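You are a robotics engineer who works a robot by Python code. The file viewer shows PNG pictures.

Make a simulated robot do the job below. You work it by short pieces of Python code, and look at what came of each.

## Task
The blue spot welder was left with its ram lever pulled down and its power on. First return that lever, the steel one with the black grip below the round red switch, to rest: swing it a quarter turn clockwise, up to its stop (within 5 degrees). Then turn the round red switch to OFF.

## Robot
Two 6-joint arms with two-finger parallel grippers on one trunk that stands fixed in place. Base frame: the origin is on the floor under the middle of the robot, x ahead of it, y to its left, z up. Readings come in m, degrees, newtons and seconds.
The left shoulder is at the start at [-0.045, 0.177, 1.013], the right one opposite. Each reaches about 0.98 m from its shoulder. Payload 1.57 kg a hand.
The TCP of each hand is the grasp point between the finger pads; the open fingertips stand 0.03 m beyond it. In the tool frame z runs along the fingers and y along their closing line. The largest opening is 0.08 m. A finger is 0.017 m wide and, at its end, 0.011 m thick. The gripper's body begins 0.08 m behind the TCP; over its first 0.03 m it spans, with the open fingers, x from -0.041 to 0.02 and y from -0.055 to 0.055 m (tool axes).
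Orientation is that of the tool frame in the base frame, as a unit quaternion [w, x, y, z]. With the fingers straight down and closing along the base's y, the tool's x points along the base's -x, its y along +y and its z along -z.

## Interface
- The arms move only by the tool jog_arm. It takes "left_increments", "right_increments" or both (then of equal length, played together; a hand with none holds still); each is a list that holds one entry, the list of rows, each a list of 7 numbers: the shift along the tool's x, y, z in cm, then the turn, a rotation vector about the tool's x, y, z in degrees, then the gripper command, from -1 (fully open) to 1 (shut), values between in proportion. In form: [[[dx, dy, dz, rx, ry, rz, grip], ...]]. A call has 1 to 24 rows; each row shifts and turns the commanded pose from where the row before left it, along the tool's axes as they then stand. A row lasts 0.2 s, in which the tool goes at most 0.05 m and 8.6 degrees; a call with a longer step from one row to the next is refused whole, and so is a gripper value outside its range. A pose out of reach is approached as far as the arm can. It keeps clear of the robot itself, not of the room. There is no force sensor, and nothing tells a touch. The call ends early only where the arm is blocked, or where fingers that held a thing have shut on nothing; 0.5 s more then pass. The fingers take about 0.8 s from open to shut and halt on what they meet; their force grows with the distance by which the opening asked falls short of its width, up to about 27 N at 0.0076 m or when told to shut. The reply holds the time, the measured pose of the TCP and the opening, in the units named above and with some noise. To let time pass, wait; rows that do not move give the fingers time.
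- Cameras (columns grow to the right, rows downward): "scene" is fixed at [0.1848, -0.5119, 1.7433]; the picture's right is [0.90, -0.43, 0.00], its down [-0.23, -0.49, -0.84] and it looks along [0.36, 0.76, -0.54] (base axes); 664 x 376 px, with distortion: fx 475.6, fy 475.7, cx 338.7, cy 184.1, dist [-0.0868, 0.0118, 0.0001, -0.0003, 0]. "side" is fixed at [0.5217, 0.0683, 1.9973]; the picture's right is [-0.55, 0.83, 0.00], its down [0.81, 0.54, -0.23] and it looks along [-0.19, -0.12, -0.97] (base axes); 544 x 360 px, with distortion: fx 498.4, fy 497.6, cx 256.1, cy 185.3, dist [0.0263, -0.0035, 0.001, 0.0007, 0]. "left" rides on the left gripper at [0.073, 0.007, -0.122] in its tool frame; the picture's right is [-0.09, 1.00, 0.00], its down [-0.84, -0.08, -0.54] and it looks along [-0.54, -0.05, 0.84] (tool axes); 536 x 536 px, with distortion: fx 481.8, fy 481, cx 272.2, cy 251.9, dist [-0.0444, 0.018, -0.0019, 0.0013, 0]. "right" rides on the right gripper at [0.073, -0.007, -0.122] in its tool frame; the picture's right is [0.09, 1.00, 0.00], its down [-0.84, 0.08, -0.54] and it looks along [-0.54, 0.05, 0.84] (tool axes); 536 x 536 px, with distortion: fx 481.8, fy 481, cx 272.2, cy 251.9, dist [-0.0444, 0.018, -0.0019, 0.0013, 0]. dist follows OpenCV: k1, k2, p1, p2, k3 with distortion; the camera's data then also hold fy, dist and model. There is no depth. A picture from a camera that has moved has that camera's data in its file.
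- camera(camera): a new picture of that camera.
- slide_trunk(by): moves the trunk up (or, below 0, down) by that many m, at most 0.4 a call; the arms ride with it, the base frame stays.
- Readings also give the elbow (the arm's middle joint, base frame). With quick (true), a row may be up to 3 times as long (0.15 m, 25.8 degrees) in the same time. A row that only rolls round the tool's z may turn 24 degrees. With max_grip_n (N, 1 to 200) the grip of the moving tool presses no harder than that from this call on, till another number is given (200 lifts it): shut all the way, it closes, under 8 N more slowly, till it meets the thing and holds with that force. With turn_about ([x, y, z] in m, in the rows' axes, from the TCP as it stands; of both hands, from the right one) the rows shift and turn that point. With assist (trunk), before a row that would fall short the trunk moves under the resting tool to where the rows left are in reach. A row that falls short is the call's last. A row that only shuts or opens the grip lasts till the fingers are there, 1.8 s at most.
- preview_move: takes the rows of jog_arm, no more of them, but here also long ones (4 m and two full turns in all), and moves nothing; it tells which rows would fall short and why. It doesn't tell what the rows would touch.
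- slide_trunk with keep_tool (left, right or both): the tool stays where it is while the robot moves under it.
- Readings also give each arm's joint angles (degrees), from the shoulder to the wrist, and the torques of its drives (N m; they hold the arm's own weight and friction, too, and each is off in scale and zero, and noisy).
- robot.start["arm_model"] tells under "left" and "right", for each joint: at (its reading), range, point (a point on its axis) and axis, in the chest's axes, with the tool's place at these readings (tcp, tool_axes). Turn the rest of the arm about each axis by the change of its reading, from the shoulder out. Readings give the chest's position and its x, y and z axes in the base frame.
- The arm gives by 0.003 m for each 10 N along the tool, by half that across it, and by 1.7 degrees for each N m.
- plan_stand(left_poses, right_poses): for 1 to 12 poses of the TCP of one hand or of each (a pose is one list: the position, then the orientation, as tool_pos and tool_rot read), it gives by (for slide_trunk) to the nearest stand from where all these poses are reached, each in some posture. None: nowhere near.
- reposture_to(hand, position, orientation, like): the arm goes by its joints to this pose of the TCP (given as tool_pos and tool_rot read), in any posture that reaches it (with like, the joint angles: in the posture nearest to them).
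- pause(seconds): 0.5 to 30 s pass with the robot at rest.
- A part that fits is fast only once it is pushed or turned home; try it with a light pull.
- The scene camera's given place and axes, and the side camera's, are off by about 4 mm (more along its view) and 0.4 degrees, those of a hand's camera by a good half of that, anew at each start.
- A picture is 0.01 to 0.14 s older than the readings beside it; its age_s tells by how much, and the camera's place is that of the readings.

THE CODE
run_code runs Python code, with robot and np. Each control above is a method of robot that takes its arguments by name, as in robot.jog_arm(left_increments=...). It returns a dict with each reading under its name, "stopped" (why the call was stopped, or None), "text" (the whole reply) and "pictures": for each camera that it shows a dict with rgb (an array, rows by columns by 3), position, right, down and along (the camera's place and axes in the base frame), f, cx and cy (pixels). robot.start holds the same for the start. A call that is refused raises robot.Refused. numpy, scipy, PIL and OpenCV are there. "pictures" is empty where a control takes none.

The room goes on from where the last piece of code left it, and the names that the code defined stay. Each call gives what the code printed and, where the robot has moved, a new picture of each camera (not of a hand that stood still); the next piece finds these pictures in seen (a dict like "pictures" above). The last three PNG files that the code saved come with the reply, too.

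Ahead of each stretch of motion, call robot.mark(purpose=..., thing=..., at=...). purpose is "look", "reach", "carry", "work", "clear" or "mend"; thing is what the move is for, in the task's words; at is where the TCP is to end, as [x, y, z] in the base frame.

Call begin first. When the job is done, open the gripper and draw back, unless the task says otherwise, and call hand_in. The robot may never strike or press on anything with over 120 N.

Request:
begin()

```text
The code runs in /workdir/runs/start0.
time: 0.0
left_tool_pos: [0.3228, 0.1374, 1.3599]
left_tool_rot: [-0.001, 0.0, 1.0, 0.0]
left_grip_width: 0.0802
left_joint angles: [-7.6, 4.2, 0.0, 32.9, -0.9, 83.0, 7.7]
left_joint torques: [0.98, -10.8, -2.23, -6.58, -0.03, 0.17, 0.03]
left_elbow: [0.02, 0.1703, 1.3486]
right_tool_pos: [0.3197, -0.1409, 1.3599]
right_tool_rot: [0.001, 0.0, 1.0, 0.0]
right_grip_width: 0.08
right_joint angles: [-7.0, 3.6, 0.0, 33.2, -0.9, 83.0, 7.0]
right_joint torques: [0.0, -9.88, -0.73, -6.89, -0.15, 0.08, 0.05]
right_elbow: [0.0206, -0.1749, 1.3492]
trunk travel left (down, up): [-0.293, 0.035]
chest position: [-0.075, 0.0003, 1.017]
chest axes: [[0.9924, 0.0004, -0.1229], [-0.0004, 1.0, 0.0], [0.1229, 0.0, 0.9924]]
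at 0 s; pictures: scene, right, left, side
```

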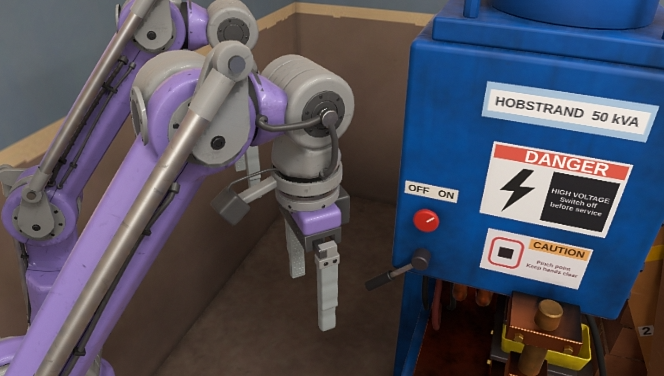

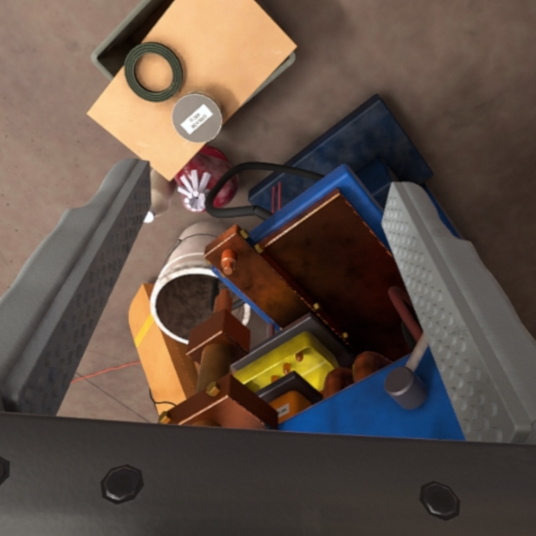

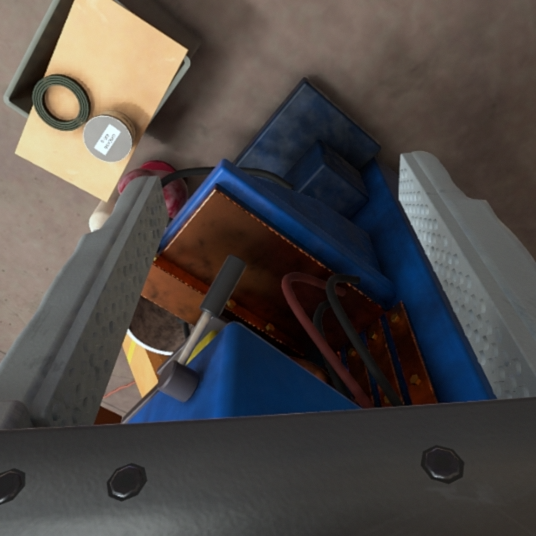

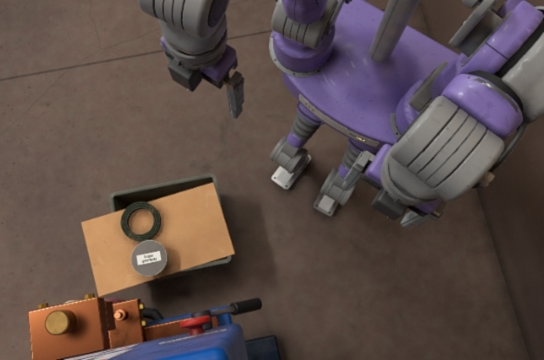

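```python
import cv2, json
from PIL import Image
S=robot.start
print(S.keys())
for k,v in S['pictures'].items():
    print(k,{a:b for a,b in v.items() if a!='rgb'})
print(json.dumps(S['arm_model'],default=lambda x: x.tolist()))
def crop(p,box,sc,name):
    im=Image.fromarray(p['rgb']).crop(box)
    im=im.resize((im.width*sc,im.height*sc),Image.BICUBIC); im.save(name)
P=S['pictures']
crop(P['scene'],(350,170,490,310),7,'a.png')
crop(P['side'],(150,270,290,360),7,'b.png')
crop(P['left'],(130,240,290,430),5,'c.png')
```

```text
dict_keys(['stopped', 'text', 'time', 'left_tool_pos', 'left_tool_rot', 'left_grip_width', 'left_joint angles', 'left_joint torques', 'left_elbow', 'right_tool_pos', 'right_tool_rot', 'right_grip_width', 'right_joint angles', 'right_joint torques', 'right_elbow', 'trunk travel left (down, up)', 'chest position', 'chest axes', 'pictures', 'arm_model'])
scene {'position': array([ 0.1848, -0.5119,  1.7433]), 'right': array([ 0.9048, -0.4259,  0.    ]), 'down': array([-0.2302, -0.489 , -0.8414]), 'along': array([ 0.3583,  0.7613, -0.5404]), 'f': 475.6, 'cx': 338.7, 'cy': 184.1, 'fy': 475.7, 'dist': array([-0.0868,  0.0118,  0.0001, -0.0003,  0.    ]), 'model': 'radial', 'age_s': 0.041}
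right {'position': array([ 0.2472, -0.1489,  1.4808]), 'right': array([-9.150e-02,  9.958e-01, -2.000e-04]), 'down': array([0.8364, 0.0771, 0.5427]), 'along': array([ 0.5405,  0.0495, -0.8399]), 'f': 481.8, 'cx': 272.2, 'cy': 251.9, 'fy': 481.0, 'dist': array([-0.0444,  0.018 , -0.0019,  0.0013,  0.    ]), 'model': 'radial', 'age_s': 0.022}
left {'position': array([0.2496, 0.1428, 1.4815]), 'right': array([ 9.240e-02,  9.957e-01, -9.000e-04]), 'down': array([ 0.8366, -0.0771,  0.5424]), 'along': array([ 0.54  , -0.0508, -0.8401]), 'f': 481.8, 'cx': 272.2, 'cy': 251.9, 'fy': 481.0, 'dist': array([-0.0444,  0.018 , -0.0019,  0.0013,  0.    ]), 'model': 'radial', 'age_s': 0.04}
side {'position': array([0.5217, 0.0683, 1.9973]), 'right': array([-0.5524,  0.8336,  0.    ]), 'down': array([ 0.8122,  0.5382, -0.2252]), 'along': array([-0.1877, -0.1244, -0.9743]), 'f': 498.4, 'cx': 256.1, 'cy': 185.3, 'fy': 497.6, 'dist': array([ 0.0263, -0.0035,  0.001 ,  0.0007,  0.    ]), 'model': 'radial', 'age_s': 0.08}
{"left": {"at": [-7.62, 4.18, 0.0, 32.94, -0.94, 83.0, 7.7], "range": [[-129.0, 129.0], [-52.0, 84.0], [0.0, 0.0], [28.0, 167.0], [-164.0, 164.0], [-115.0, 115.0], [-172.0, 172.0]], "point": [[0.03, 0.1766, -0.1619], [0.03, 0.1766, 0.0], [0.0374, 0.1756, 0.1027], [0.0548, 0.1732, 0.3423], [0.2255, 0.1504, 0.6082], [0.3247, 0.1372, 0.6082], [0.3327, 0.1372, 0.5437]], "axis": [[0.0, 0.0, 1.0], [0.0, 0.0, 0.0], [0.0, 0.0, 0.0], [0.0, 0.0, 0.0], [-0.9912, 0.1326, 0.0], [0.1325, 0.991, 0.0164], [-0.123, 0.0, 0.9924]], "slides": [false, false, false, false, false, false, false], "tcp": [0.3517, 0.1371, 0.3898], "tool_axes": [[-0.9924, -0.0004, -0.123], [-0.0004, 1.0, -0.0001], [0.123, 0.0, -0.9924]]}, "right": {"at": [-6.99, 3.65, 0.0, 33.17, -0.88, 82.98, 7.03], "range": [[-129.0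, 129.0], [-52.0, 84.0], [0.0, 0.0], [28.0, 167.0], [-164.0, 164.0], [-115.0, 115.0], [-172.0, 172.0]], "point": [[0.03, -0.1766, -0.1619], [0.03, -0.1766, 0.0], [0.0365, -0.1758, 0.1028], [0.0517, -0.1739, 0.3425], [0.2237, -0.1528, 0.6077], [0.323, -0.1407, 0.6077], [0.331, -0.1407, 0.5432]], "axis": [[0.0, 0.0, -1.0], [0.0, 0.0, 0.0], [0.0, 0.0, 0.0], [0.0, 0.0, 0.0], [0.9926, 0.1216, 0.0], [-0.1216, 0.9925, -0.0153], [0.1231, -0.0002, -0.9924]], "slides": [false, false, false, false, false, false, false], "tcp": [0.3501, -0.1407, 0.3893], "tool_axes": [[-0.9924, -0.0002, -0.1231], [-0.0001, 1.0, -0.0002], [0.1231, -0.0002, -0.9924]]}}
at 0 s; pictures: a.png, b.png, c.png
```

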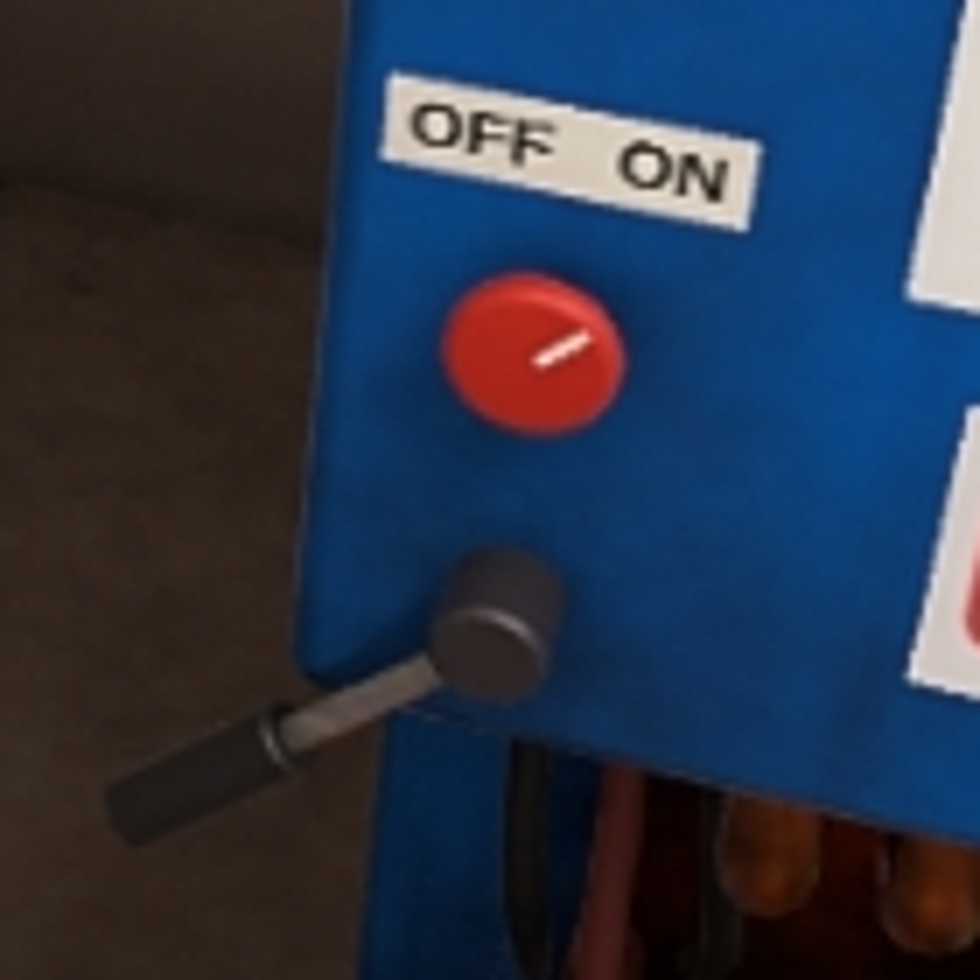

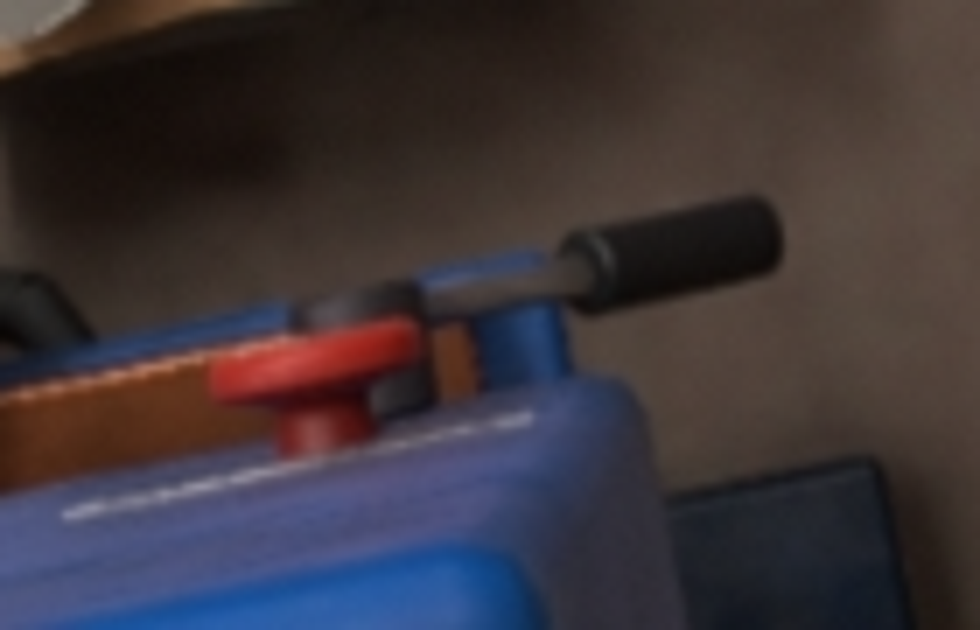

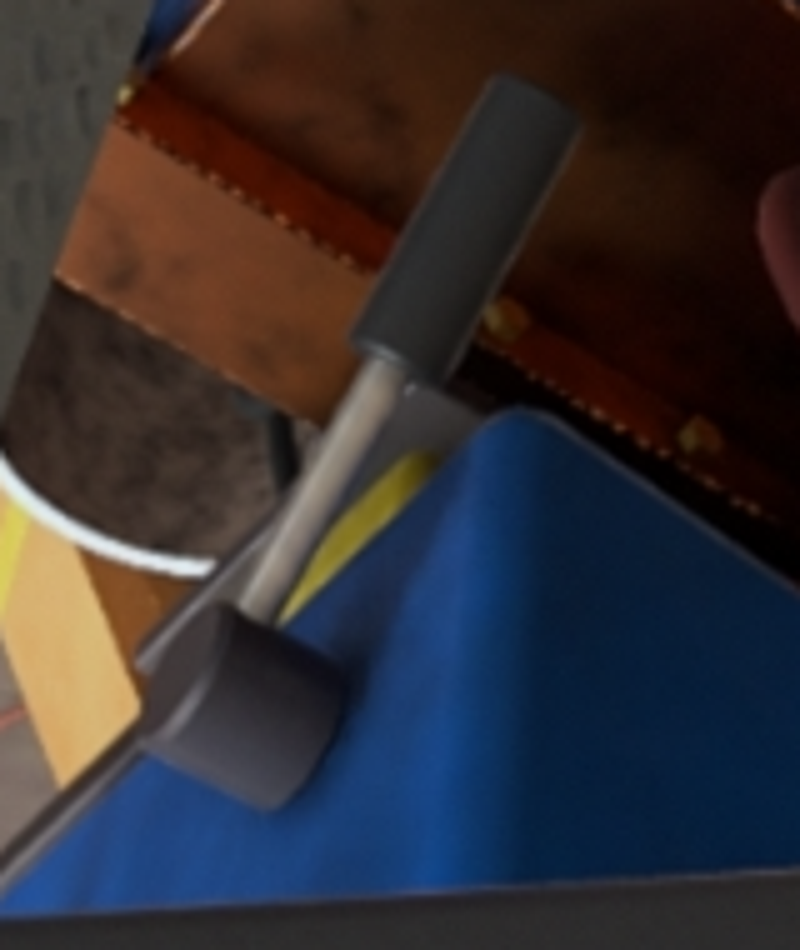

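```python
def ray(p,uv):
    K=np.array([[p['f'],0,p['cx']],[0,p['fy'],p['cy']],[0,0,1]])
    x,y=cv2.undistortPoints(np.array([[uv]],float),K,np.array(p['dist'],float))[0,0]
    d=p['right']*x+p['down']*y+p['along']
    return np.array(p['position']),d/np.linalg.norm(d)
def proj(p,X):
    X=np.atleast_2d(X)-p['position']
    Xc=np.c_[X@p['right'],X@p['down'],X@p['along']]
    K=np.array([[p['f'],0,p['cx']],[0,p['fy'],p['cy']],[0,0,1]])
    return cv2.projectPoints(Xc,np.zeros(3),np.zeros(3),K,np.array(p['dist'],float))[0][:,0]
def tri(obs):
    A=np.zeros((3,3));b=np.zeros(3)
    for p,uv in obs:
        o,d=ray(p,uv);M=np.eye(3)-np.outer(d,d);A+=M;b+=M@o
    X=np.linalg.solve(A,b)
    return X,[np.round(proj(p,X)[0]-uv,1) for p,uv in obs]
def uc(box,sc,uv): return np.array([box[0]+(uv[0]+.5)/sc-.5,box[1]+(uv[1]+.5)/sc-.5])
sc_=lambda *uv:(P['scene'],uc((350,170),7,uv))
sd_=lambda *uv:(P['side'],uc((150,270),7,uv))
lf_=lambda *uv:(P['left'],uc((130,240),5,uv))
print('hubface',tri([sc_(487,655),sd_(355,295),lf_(187,672)]))
print('grip in',tri([sc_(280,738),sd_(585,272),lf_(400,358)]))
print('grip end',tri([sc_(122,818),sd_(765,233),lf_(540,98)]))
print('switch',tri([sc_(532,362),sd_(313,345)]))
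crop(P['right'],(350,310,470,440),7,'a.png')
crop(P['scene'],(390,60,664,330),4,'b.png')
crop(P['side'],(0,260,300,360),4,'c.png')
```

```text
hubface (array([0.5877235 , 0.00619451, 1.16032642]), [array([-0.7,  1. ]), array([1.5, 2. ]), array([-3.6,  1.8])])
grip in (array([0.5547739 , 0.0472861 , 1.10979536]), [array([-0.1,  0.8]), array([2.2, 1.7]), array([-3.8,  1.5])])
grip end (array([0.52312643, 0.07795806, 1.066336  ]), [array([-0.5,  0.5]), array([1.3, 1.4]), array([-2.9,  1. ])])
switch (array([0.59241411, 0.00810239, 1.25446632]), [array([-0.3, -0. ]), array([-0.3,  0.1])])
at 0 s; pictures: a.png, b.png, c.png
```

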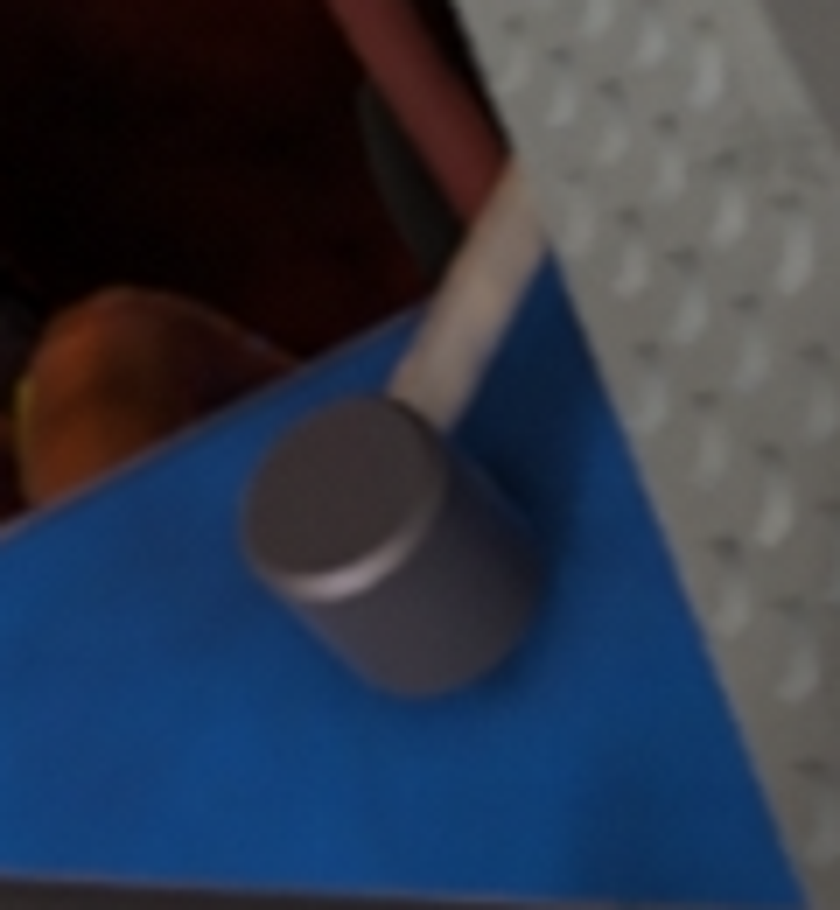

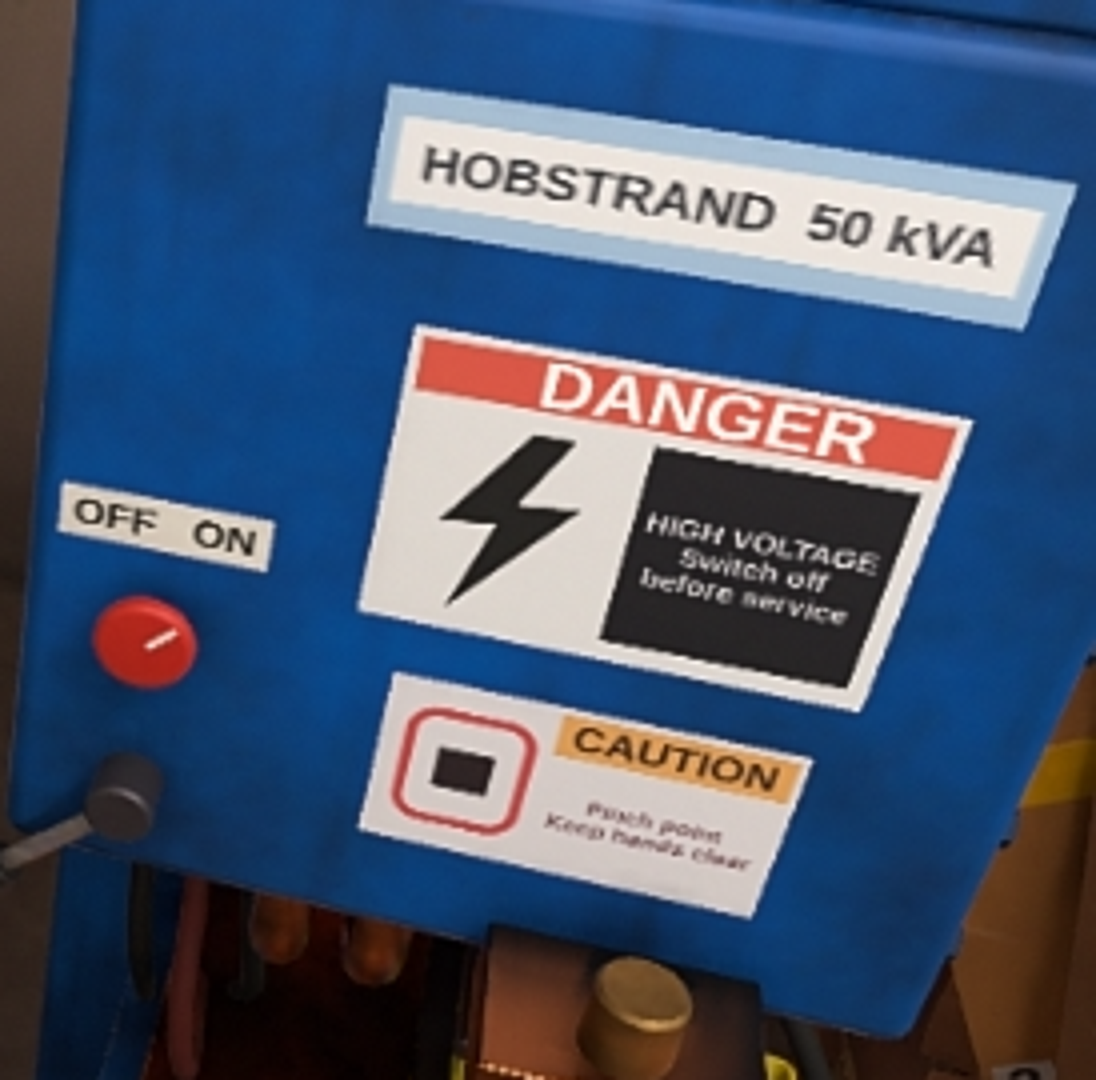

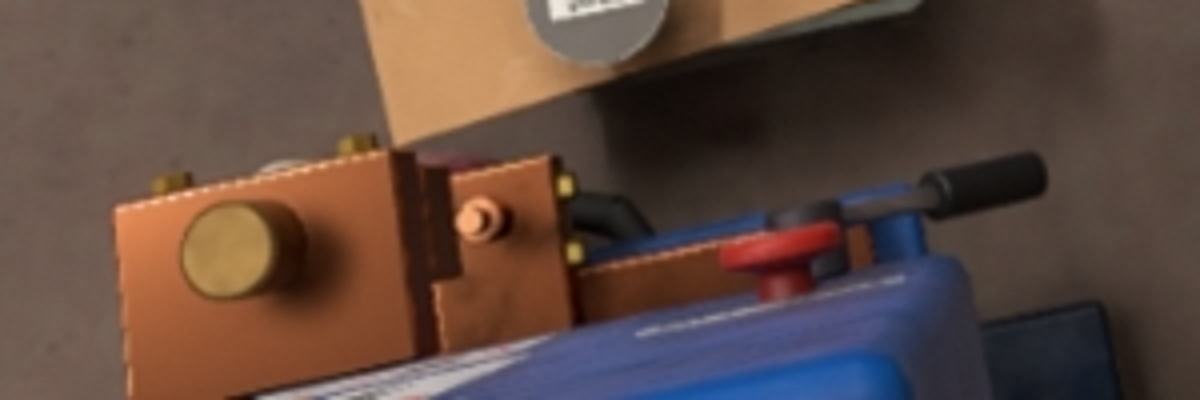

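```python
rt_=lambda *uv:(P['right'],uc((350,310),7,uv))
s2=lambda *uv:(P['scene'],uc((390,60),4,uv))
d2=lambda *uv:(P['side'],uc((0,260),4,uv))
def hdir(a,b):
    n=np.cross(ray(*a)[1],ray(*b)[1]);d=np.cross(n,[0,0,1]);d/=np.linalg.norm(d)
    if d[0]<0:d=-d
    return np.degrees(np.arctan2(d[1],d[0]))
for a,b in [((389,85),(1077,185)),((367,224),(1024,329)),((416,324),(973,421)),((358,609),(861,712)),((359,828),(751,918))]:
    print(hdir(s2(*a),s2(*b)))
print('side',hdir(d2(115,208),d2(390,150)),hdir(sd_(65,516),sd_(535,417)))
print('right',hdir(rt_(0,543),rt_(420,305)))
print('hubface',tri([sc_(487,655),sd_(355,295),lf_(187,672),rt_(340,492)]))
print('hubface',tri([lf_(187,672),rt_(340,492)]))
print('label',tri([sc_(390,72),sd_(535,417)]),tri([sc_(763,144),sd_(65,516)]))
```

```text
-46.198308074742116
-45.947516521453856
-46.40401177305663
-45.98590594398827
-45.92567882275877
side -44.88238902570618 -45.11268854292469
right -43.07304317422558
hubface (array([0.58806779, 0.0056507 , 1.16025724]), [array([-0.4,  1.2]), array([1.1, 2. ]), array([-4.1,  2. ]), array([ 1.6, -0.5])])
hubface (array([0.5943501 , 0.00707111, 1.1536055 ]), [array([0. , 1.3]), array([ 0. , -1.2])])
label (array([0.57482325, 0.05493911, 1.31574586]), [array([-0.6, -0. ]), array([-0.7,  0.4])]) (array([ 0.63800776, -0.00842637,  1.31484749]), [array([-0.8,  0. ]), array([-1. ,  0.4])])
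at 0 s; pictures: none, as the robot has not moved
```

```python
from scipy.spatial.transform import Rotation as Rot, Slerp
an=np.radians(44.5)
n=np.array([np.cos(an),np.sin(an),0]); r=np.array([np.sin(an),-np.cos(an),0]); up=np.array([0,0,1.])
B=np.array([r,up,n])
def onplane(p,uv,nn):
    o,d=ray(p,uv);return o+d*(nn-o@n)/(d@n)
pts=dict(hub=tri([sc_(487,655),sd_(355,295),lf_(187,672),rt_(340,492)])[0],
 gin=tri([sc_(280,738),sd_(585,272),lf_(400,358)])[0],gend=tri([sc_(122,818),sd_(765,233),lf_(540,98)])[0],
 sw=tri([sc_(532,362),sd_(313,345)])[0],lab1=tri([sc_(390,72),sd_(535,417)])[0],lab2=tri([sc_(763,144),sd_(65,516)])[0],
 hub2=tri([sc_(487,655),sd_(355,295)])[0],gin2=tri([sc_(280,738),sd_(585,272)])[0],gend2=tri([sc_(122,818),sd_(765,233)])[0])
for k,v in pts.items(): print(k,np.round(B@v,4))
a=B@onplane(*sc_(537,364),.428);b=B@onplane(*sc_(588,335),.428);print('pointer',a,b,np.degrees(np.arctan2(*(b-a)[[1,0]])))
print('sw edges',B@onplane(*sc_(443,345),.430),B@onplane(*sc_(627,365),.430))
print('panel edge',B@onplane(*sc_(322,350),.455),B@onplane(*sc_(300,650),.455),B@onplane(*sc_(600,755),.452))

def q2R(q): return Rot.from_quat([q[1],q[2],q[3],q[0]]).as_matrix()
def R2q(R): q=Rot.from_matrix(R).as_quat(); return [q[3],q[0],q[1],q[2]]
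def rad(th): th=np.radians(th); return np.cos(th)*r+np.sin(th)*up
def Rtool(th):
    x=rad(th);return np.c_[x,np.cross(n,x),n]
def rows_from(p0,R0,path):
    rows=[]
    for p,R,g in path:
        rows.append([*(R0.T@(p-p0)*100),*np.degrees(Rot.from_matrix(R0.T@R).as_rotvec()),g]);p0,R0=p,R
    return [[float(x) for x in w] for w in rows]
def gcmd(w): return 1-2*w/0.08
def ease(N,k=2):
    v=np.array([min(1,(i+1)/(k+1),(N-i)/(k+1)) for i in range(N)]);return np.cumsum(v)/v.sum()
def line(p0,R0,p1,R1,N,g0,g1,k=2):
    sl=Slerp([0,1],Rot.from_matrix([R0,R1]))
    return [(p0+(p1-p0)*s,sl(min(s,1)).as_matrix(),g0+(g1-g0)*s) for s in ease(N,k)]
hub=pts['hub']+0.005*n
G=hub+0.108*rad(224.5)
pre=G-0.075*n
p0=np.array(S['right_tool_pos']);R0=q2R(S['right_tool_rot'])
print(pre,np.degrees(Rot.from_matrix(R0.T@Rtool(224.5)).magnitude()))
path=line(p0,R0,pre,Rtool(224.5),17,-1,gcmd(.055))
rows=rows_from(p0,R0,path)
print(np.round(rows,2))
print(robot.preview_move(right_increments=[rows])['text'])
path2=path[2::3]+[path[-1]]+[(hub+0.108*rad(t)-0.014*n,Rtool(t),0) for t in (224.5,210,195,180,165,150,133)]+[(hub+0.108*rad(133)-0.06*n,Rtool(133),0),(pts['sw']-.06*n,Rtool(140),0),(pts['sw']-.016*n,Rtool(140),0),(pts['sw']-.016*n,Rtool(230),0)]
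print(robot.preview_move(right_increments=[rows_from(p0,R0,path2)])['text'])
```

```text
hub [0.4082 1.1603 0.4234]
gin [0.3551 1.1098 0.4288]
gend [0.3111 1.0663 0.4278]
sw [0.4094 1.2545 0.4282]
lab1 [0.3637 1.3157 0.4485]
lab2 [0.4532 1.3148 0.4492]
hub2 [0.4088 1.1662 0.42  ]
gin2 [0.357  1.1159 0.4251]
gend2 [0.3129 1.0711 0.4249]
pointer [0.41113154 1.2544612  0.428     ] [0.42236352 1.26610295 0.428     ] 46.02630717367468
sw edges [0.38749884 1.25271847 0.43      ] [0.43236037 1.25825437 0.43      ]
panel edge [0.35228462 1.22439608 0.455     ] [0.3531124 1.1211055 0.455    ] [0.43837186 1.11194271 0.452     ]
[0.48414849 0.01152948 1.08455904] 89.92336653090537
[[-0.36  0.34  0.61 -1.41 -1.41  0.02 -0.99]
 [-0.7   0.65  1.26 -2.83 -2.82  0.04 -0.96]
 [-0.95  0.88  1.98 -4.24 -4.24  0.06 -0.92]
 [-0.8   0.72  2.11 -4.24 -4.24  0.06 -0.88]
 [-0.64  0.57  2.21 -4.24 -4.24  0.06 -0.83]
 [-0.47  0.4   2.29 -4.24 -4.24  0.06 -0.79]
 [-0.3   0.23  2.34 -4.24 -4.24  0.06 -0.75]
 [-0.13  0.05  2.36 -4.24 -4.24  0.06 -0.71]
 [ 0.05 -0.12  2.36 -4.24 -4.24  0.06 -0.67]
 [ 0.22 -0.29  2.34 -4.24 -4.24  0.06 -0.62]
 [ 0.39 -0.47  2.29 -4.24 -4.24  0.06 -0.58]
 [ 0.56 -0.63  2.21 -4.24 -4.24  0.06 -0.54]
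 [ 0.72 -0.79  2.11 -4.24 -4.24  0.06 -0.5 ]
 [ 0.87 -0.95  1.99 -4.24 -4.24  0.06 -0.46]
 [ 1.01 -1.09  1.84 -4.24 -4.24  0.06 -0.42]
 [ 0.76 -0.81  1.12 -2.83 -2.82  0.04 -0.39]
 [ 0.41 -0.43  0.52 -1.41 -1.41  0.02 -0.38]]
every row is in reach
every row is in reach
at 0 s; pictures: scene, side
```

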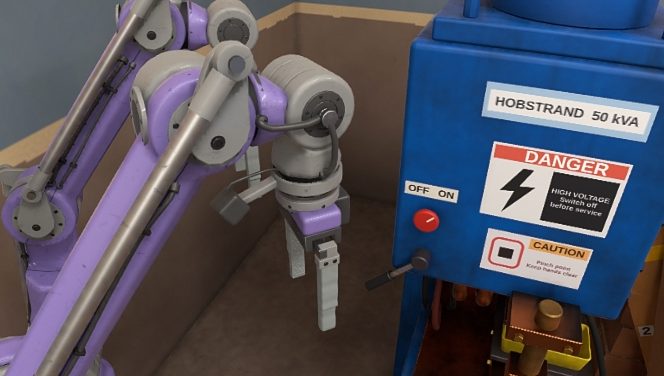

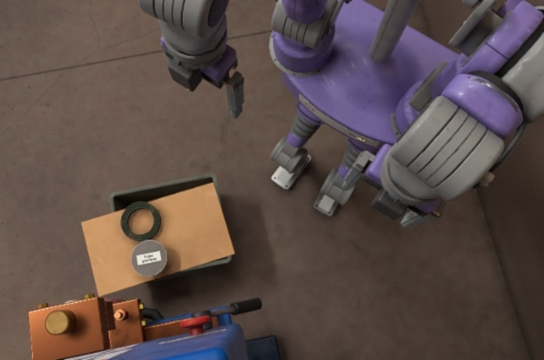

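```python
robot.mark(purpose="reach",thing="ram lever's black grip",at=[float(x) for x in G-0.015*n])
res=robot.jog_arm(right_increments=[rows])
print(res['text'])
cmd=(pre.copy(),Rtool(224.5))
```

```text
time: 4.0
left_tool_pos: [0.3226, 0.1374, 1.3599]
left_tool_rot: [-0.001, 0.0, 1.0, 0.0]
left_grip_width: 0.0802
left_joint angles: [-7.6, 4.2, 0.0, 32.9, -0.9, 83.0, 7.7]
left_joint torques: [0.91, -10.77, -2.18, -6.63, -0.01, 0.16, -0.01]
left_elbow: [0.02, 0.1703, 1.3486]
right_tool_pos: [0.4847, 0.0125, 1.0852]
right_tool_rot: [0.5, 0.009, 0.708, 0.498]
right_grip_width: 0.0541
right_joint angles: [-5.5, 6.3, 0.0, 135.0, 97.8, 39.2, -55.3]
right_joint torques: [0.09, -11.63, -0.84, -7.68, 0.36, 0.27, 0.1]
right_elbow: [0.0335, -0.1725, 1.3476]
right joints allow a turn about the tool's z of: [220.0, -110.0]
trunk travel left (down, up): [-0.293, 0.035]
chest position: [-0.0751, 0.0003, 1.017]
chest axes: [[0.9924, 0.0, -0.1228], [0.0, 1.0, 0.0], [0.1228, 0.0, 0.9924]]
at 4 s; pictures: scene, right, side
```

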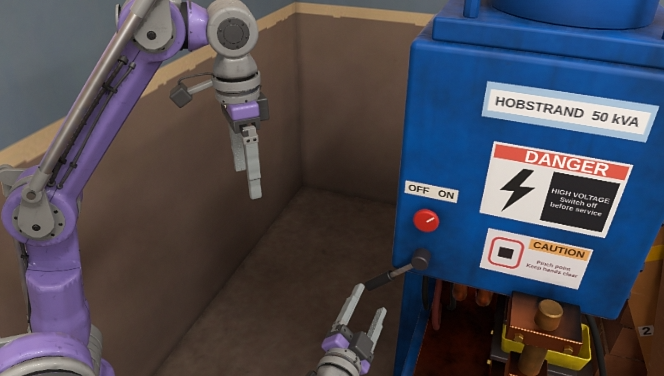

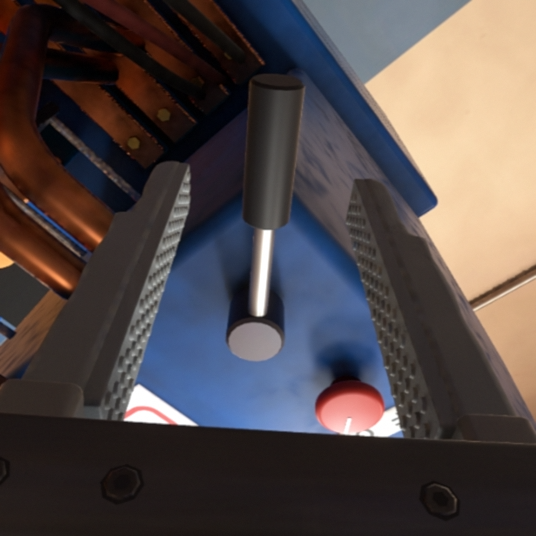

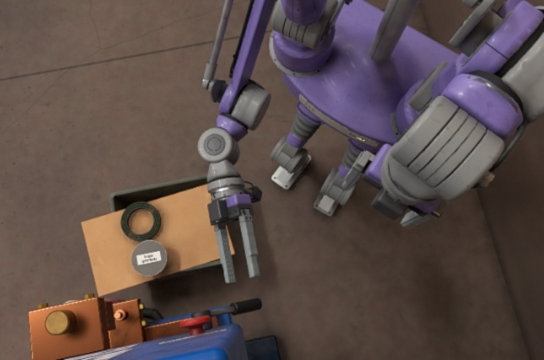

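```python
P1=dict(seen)
crop(P1['right'],(200,290,400,450),5,'a.png')
crop(P1['right'],(210,60,340,250),5,'b.png')
crop(P1['scene'],(320,240,440,360),8,'c.png')
for k,v in pts.items(): print(k,proj(P1['right'],v))
print({a:b for a,b in P1['right'].items() if a!='rgb'})
```

```text
hub [[255.83310736 339.15842958]]
gin [[269.85479876 216.39278398]]
gend [[283.2072075   81.84776245]]
sw [[352.74614179 418.15252712]]
lab1 [[453.96789846 409.42084313]]
lab2 [[347.37387108 458.25396443]]
hub2 [[261.98799112 350.2767117 ]]
gin2 [[275.19369172 231.35531348]]
gend2 [[287.47485043  95.98972537]]
{'position': array([ 0.363 , -0.0407,  1.0282]), 'right': array([-0.5317,  0.5462,  0.6472]), 'down': array([-0.0076, -0.7673,  0.6412]), 'along': array([0.8468, 0.336 , 0.4122]), 'f': 481.8, 'cx': 272.2, 'cy': 251.9, 'fy': 481.0, 'dist': array([-0.0444,  0.018 , -0.0019,  0.0013,  0.    ]), 'model': 'radial', 'age_s': 0.042}
at 4 s; pictures: a.png, b.png, c.png
```

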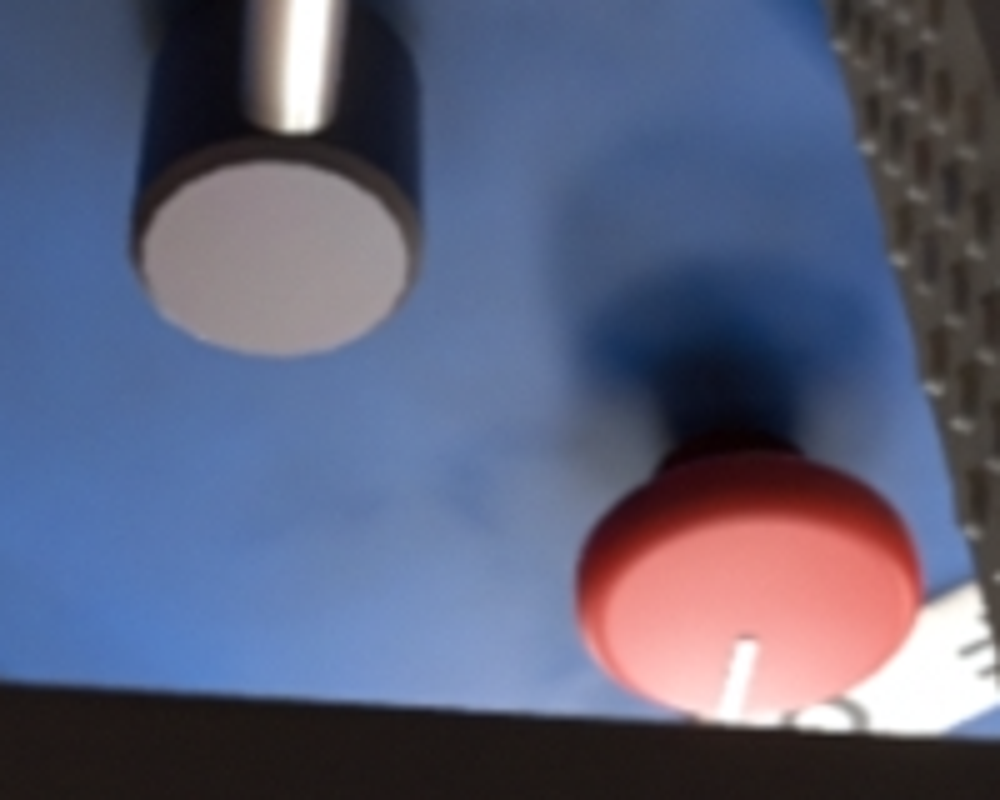

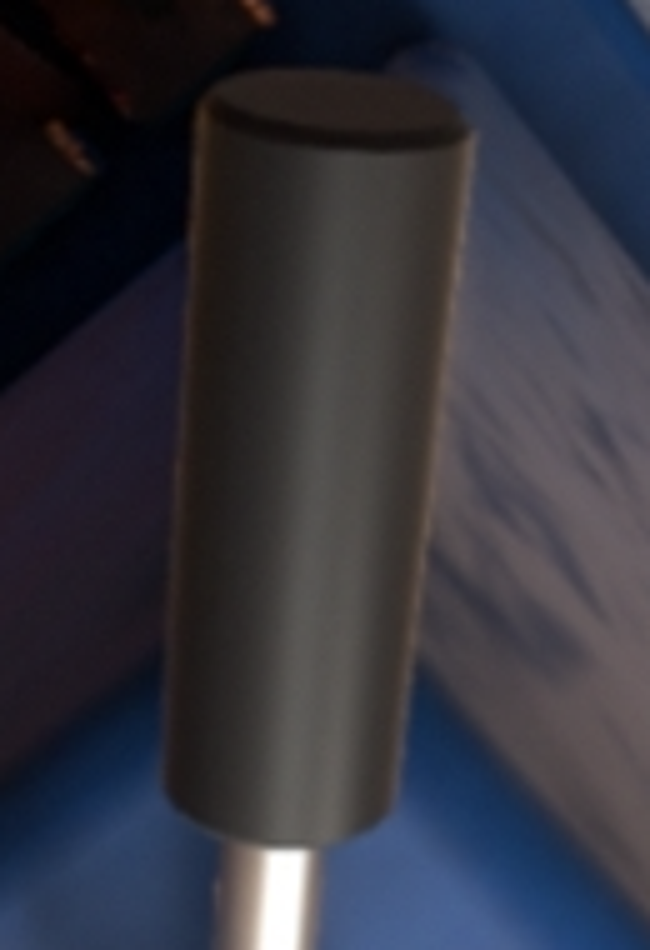

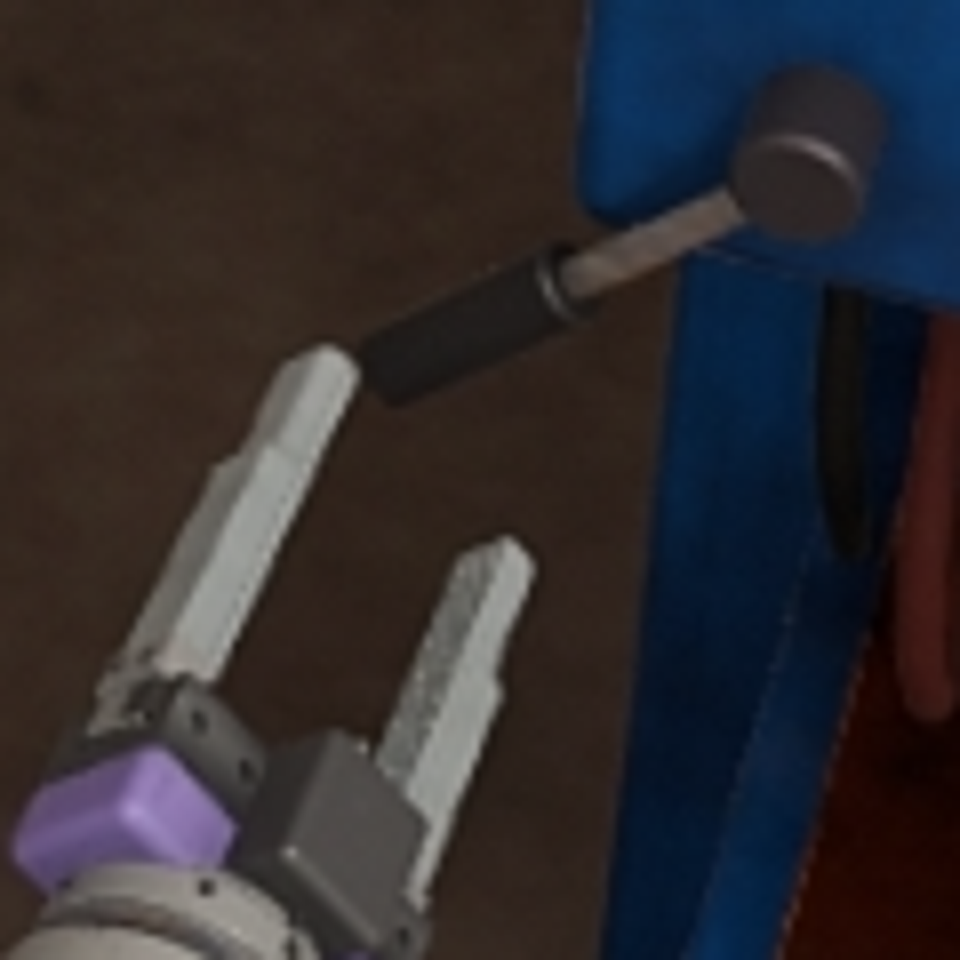

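```python
ra_=lambda *uv:(P1['right'],uc((200,290),5,uv))
rb_=lambda *uv:(P1['right'],uc((210,60),5,uv))
p1=np.array(res['right_tool_pos']);R1=q2R(res['right_tool_rot'])
def overlay(p,box,sc,segs,name):
    im=Image.fromarray(p['rgb']).crop(box);im=np.array(im.resize((im.width*sc,im.height*sc),Image.BICUBIC))
    for s in segs:
        uv=(proj(p,np.array(s))-np.array(box[:2])+.5)*sc-.5
        cv2.polylines(im,[np.round(uv).astype(np.int32)],False,(0,255,0),1)
    Image.fromarray(im).save(name)
def fing(p,R,w):
    out=[]
    for s in(-1,1):
        for z in(.03,0):
            out.append([p+R@np.array([x,s*(w/2+y),z]) for x,y in[(-.0085,0),(.0085,0),(.0085,.011),(-.0085,.011),(-.0085,0)]])
    return out
F=fing(p1,R1,.0541)
overlay(P1['scene'],(320,240,440,360),8,F,'a.png')
overlay(P1['side'],(170,220,290,340),8,F,'b.png')
overlay(P1['right'],(60,60,460,460),2,F,'c.png')
```

```text
at 4 s; pictures: a.png, b.png, c.png
```

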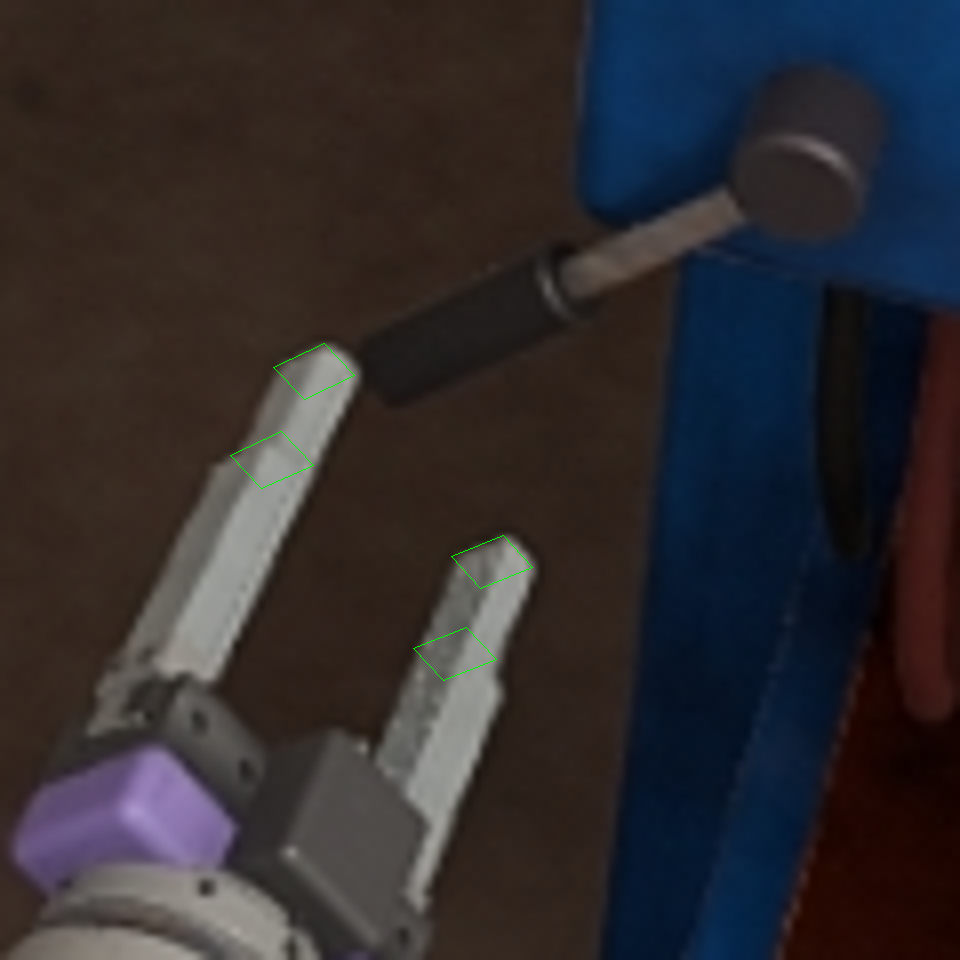

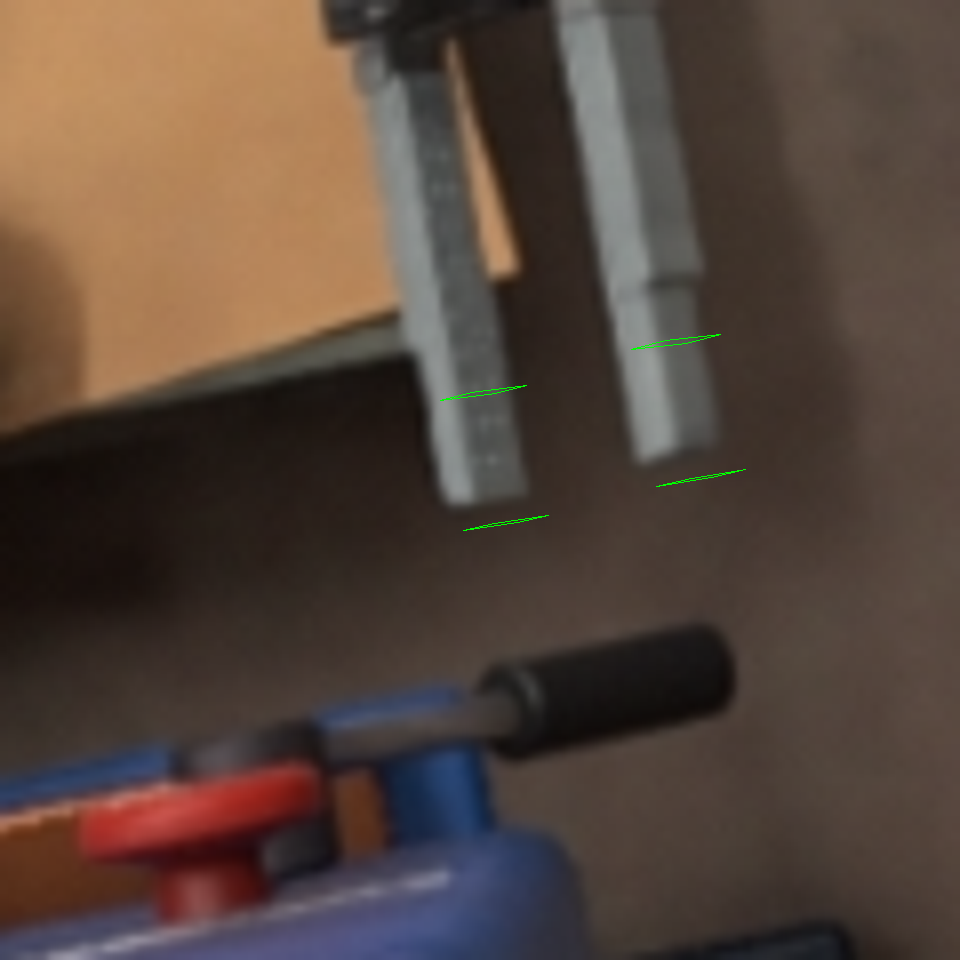

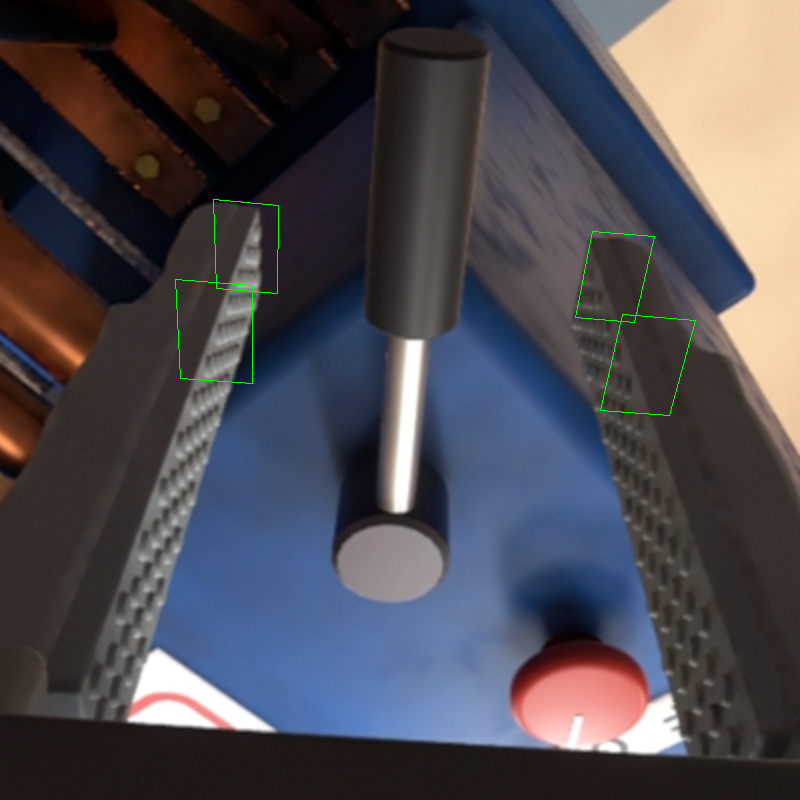

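```python
from scipy.optimize import least_squares
def adj(p,x):
    C=np.c_[p['right'],p['down'],p['along']];C2=C@Rot.from_rotvec(x[3:]).as_matrix()
    q=dict(p);q['position']=p['position']+C@x[:3];q['right'],q['down'],q['along']=C2.T;return q
tipc=lambda s:p1+R1@np.array([0,s*(.027+.0055),.03])
cor=lambda s:p1+R1@np.array([.0085,s*.027,.03])
known=[]
for s in(-1,1):
    known.append(('scene',P1['scene'],tipc(s),proj(P1['scene'],tipc(s))[0]+np.array([5,-2])/8))
    known.append(('side',P1['side'],tipc(s),proj(P1['side'],tipc(s))[0]+np.array([-22,-23])/8))
known+= [('right',P1['right'],cor(-1),uc((60,60),2,(261,203))),('right',P1['right'],cor(1),uc((60,60),2,(587,234)))]
obs=dict(hub=[('scene',*sc_(487,655)),('side',*sd_(355,290)),('left',*lf_(187,672)),('right',*rt_(340,492)),('right',*ra_(276,260))],
 gin=[('scene',*sc_(280,738)),('side',*sd_(585,272)),('left',*lf_(400,362)),('right',*rb_(281,795))],
 gend=[('scene',*sc_(122,818)),('side',*sd_(760,233)),('left',*lf_(540,98)),('right',*rb_(337,102))],
 sw=[('scene',*sc_(532,362)),('side',*sd_(311,338)),('right',*ra_(750,622))],
 lab1=[('scene',*sc_(390,72)),('side',*sd_(535,417))],lab2=[('scene',*sc_(763,144)),('side',*sd_(65,516))])
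cams=['scene','side','left','right'];sig=dict(scene=(.004,.4),side=(.004,.4),left=(.0023,.23),right=(.0023,.23))
def BA(obs,known):
    names=list(obs)
    def f(x):
        c={k:x[6*i:6*i+6] for i,k in enumerate(cams)};out=[]
        for k in cams: out+=list(c[k][:3]/sig[k][0]*np.array([1,1,.7]))+list(np.degrees(c[k][3:])/sig[k][1])
        for k,p,X,uv in known: out+=list((proj(adj(p,c[k]),X)[0]-uv)/(2.5 if k=='right' else .6))
        for j,nm in enumerate(names):
            for k,p,uv in obs[nm]: out+=list((proj(adj(p,c[k]),x[24+3*j:27+3*j])[0]-uv)/(1.2 if k in('right','left') else .6))
        return np.array(out)
    x0=np.r_[np.zeros(24),np.concatenate([tri([o[1:] for o in obs[nm]])[0] for nm in names])]
    s=least_squares(f,x0,x_scale=.001)
    return {k:s.x[6*i:6*i+6] for i,k in enumerate(cams)},{nm:s.x[24+3*j:27+3*j] for j,nm in enumerate(names)},s
CC,X,s=BA(obs,known)
print(s.cost,np.round(s.fun,1))
for k,v in X.items(): print(k,np.round(v,4),np.round(B@v,4))
for k in('gin','gend'):
    d=B@(X[k]-X['hub']);print(np.hypot(d[0],d[1]),np.degrees(np.arctan2(d[1],d[0]))%360)
sA=lambda *uv:(adj(P['scene'],CC['scene']),uc((390,60),4,uv))
print(hdir(sA(389,85),sA(1077,185)),hdir(sA(358,609),sA(861,712)))
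```

```text
7.947015997037177 [-0.5  0.1  0.7 -0.2  0.  -0.7 -0.3  0.3 -0.4 -0.5  0.9  0.3 -0.6  0.4
 -0.4 -0.4 -0.5  0.2  0.7 -0.4  0.7 -0.2  0.8  0.1 -0.2  0.2  0.7  0.8
 -0.1 -0.2  0.6  0.6  0.5  0.8 -1.  -0.  -0.3  0.7 -0.3 -0.  -0.5  0.1
  0.5  0.7  0.  -0.3  1.3 -0.1  0.1 -0.6 -0.4  0.   0.4 -0.5  0.3 -0.2
 -0.4 -0.6  0.6  0.   0.  -0.1 -0.1 -0.3  0.  -0.3 -0.2 -0.1 -0.3 -0.
 -0.2  0.1 -0.6  0.  -0.4  0.1]
hub [0.587  0.0067 1.1614] [0.4066 1.1614 0.4234]
gin [0.5554 0.048  1.1107] [0.3551 1.1107 0.4298]
gend [0.5242 0.079  1.0659] [0.3111 1.0659 0.4293]
sw [0.5927 0.0114 1.2519] [0.4073 1.2519 0.4307]
lab1 [0.5761 0.0596 1.3116] [0.3613 1.3116 0.4526]
lab2 [ 0.6393 -0.0043  1.3116] [0.4511 1.3116 0.4529]
0.07228362177588372 224.54400305085346
0.13510245990731534 224.9924776072546
-45.28623652686096 -45.43899511505574
at 4 s; pictures: none, as the robot has not moved
```

```python
def W(a,b,c): return B.T@np.array([a,b,c])
H=W(.4068,1.1614,.4155); RG=.108
g=H+RG*rad(225)
robot.mark(purpose="reach",thing="ram lever's black grip",at=[float(x) for x in g])
path=line(*cmd,g,Rtool(225),5,gcmd(.055),gcmd(.046),k=1)+[(g,Rtool(225),1)]
res=robot.jog_arm(right_increments=[rows_from(*cmd,path)])
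cmd=path[-1][:2]
print(res['text'],g)
```

```text
time: 6.0
left_tool_pos: [0.3224, 0.1375, 1.3599]
left_tool_rot: [-0.001, 0.0, 1.0, 0.0]
left_grip_width: 0.0802
left_joint angles: [-7.6, 4.1, 0.0, 33.0, -0.9, 83.0, 7.7]
left_joint torques: [0.69, -10.74, -2.56, -6.76, 0.0, 0.15, 0.02]
left_elbow: [0.02, 0.1703, 1.3486]
right_tool_pos: [0.5292, 0.0557, 1.0836]
right_tool_rot: [0.502, 0.005, 0.707, 0.499]
right_grip_width: 0.0216
right_joint angles: [-11.0, 13.0, 0.0, 132.1, 99.1, 33.8, -57.4]
right_joint torques: [0.67, -13.48, -0.89, -7.46, 0.19, -0.16, 0.02]
right_elbow: [0.0717, -0.1609, 1.3352]
right joints allow a turn about the tool's z of: [230.0, -110.0]
trunk travel left (down, up): [-0.293, 0.035]
chest position: [-0.0753, 0.0004, 1.017]
chest axes: [[0.9925, 0.0, -0.1226], [0.0, 1.0, -0.0001], [0.1226, 0.0001, 0.9925]] [0.52795874 0.05554669 1.08503247]
at 6 s; pictures: scene, right, side
```

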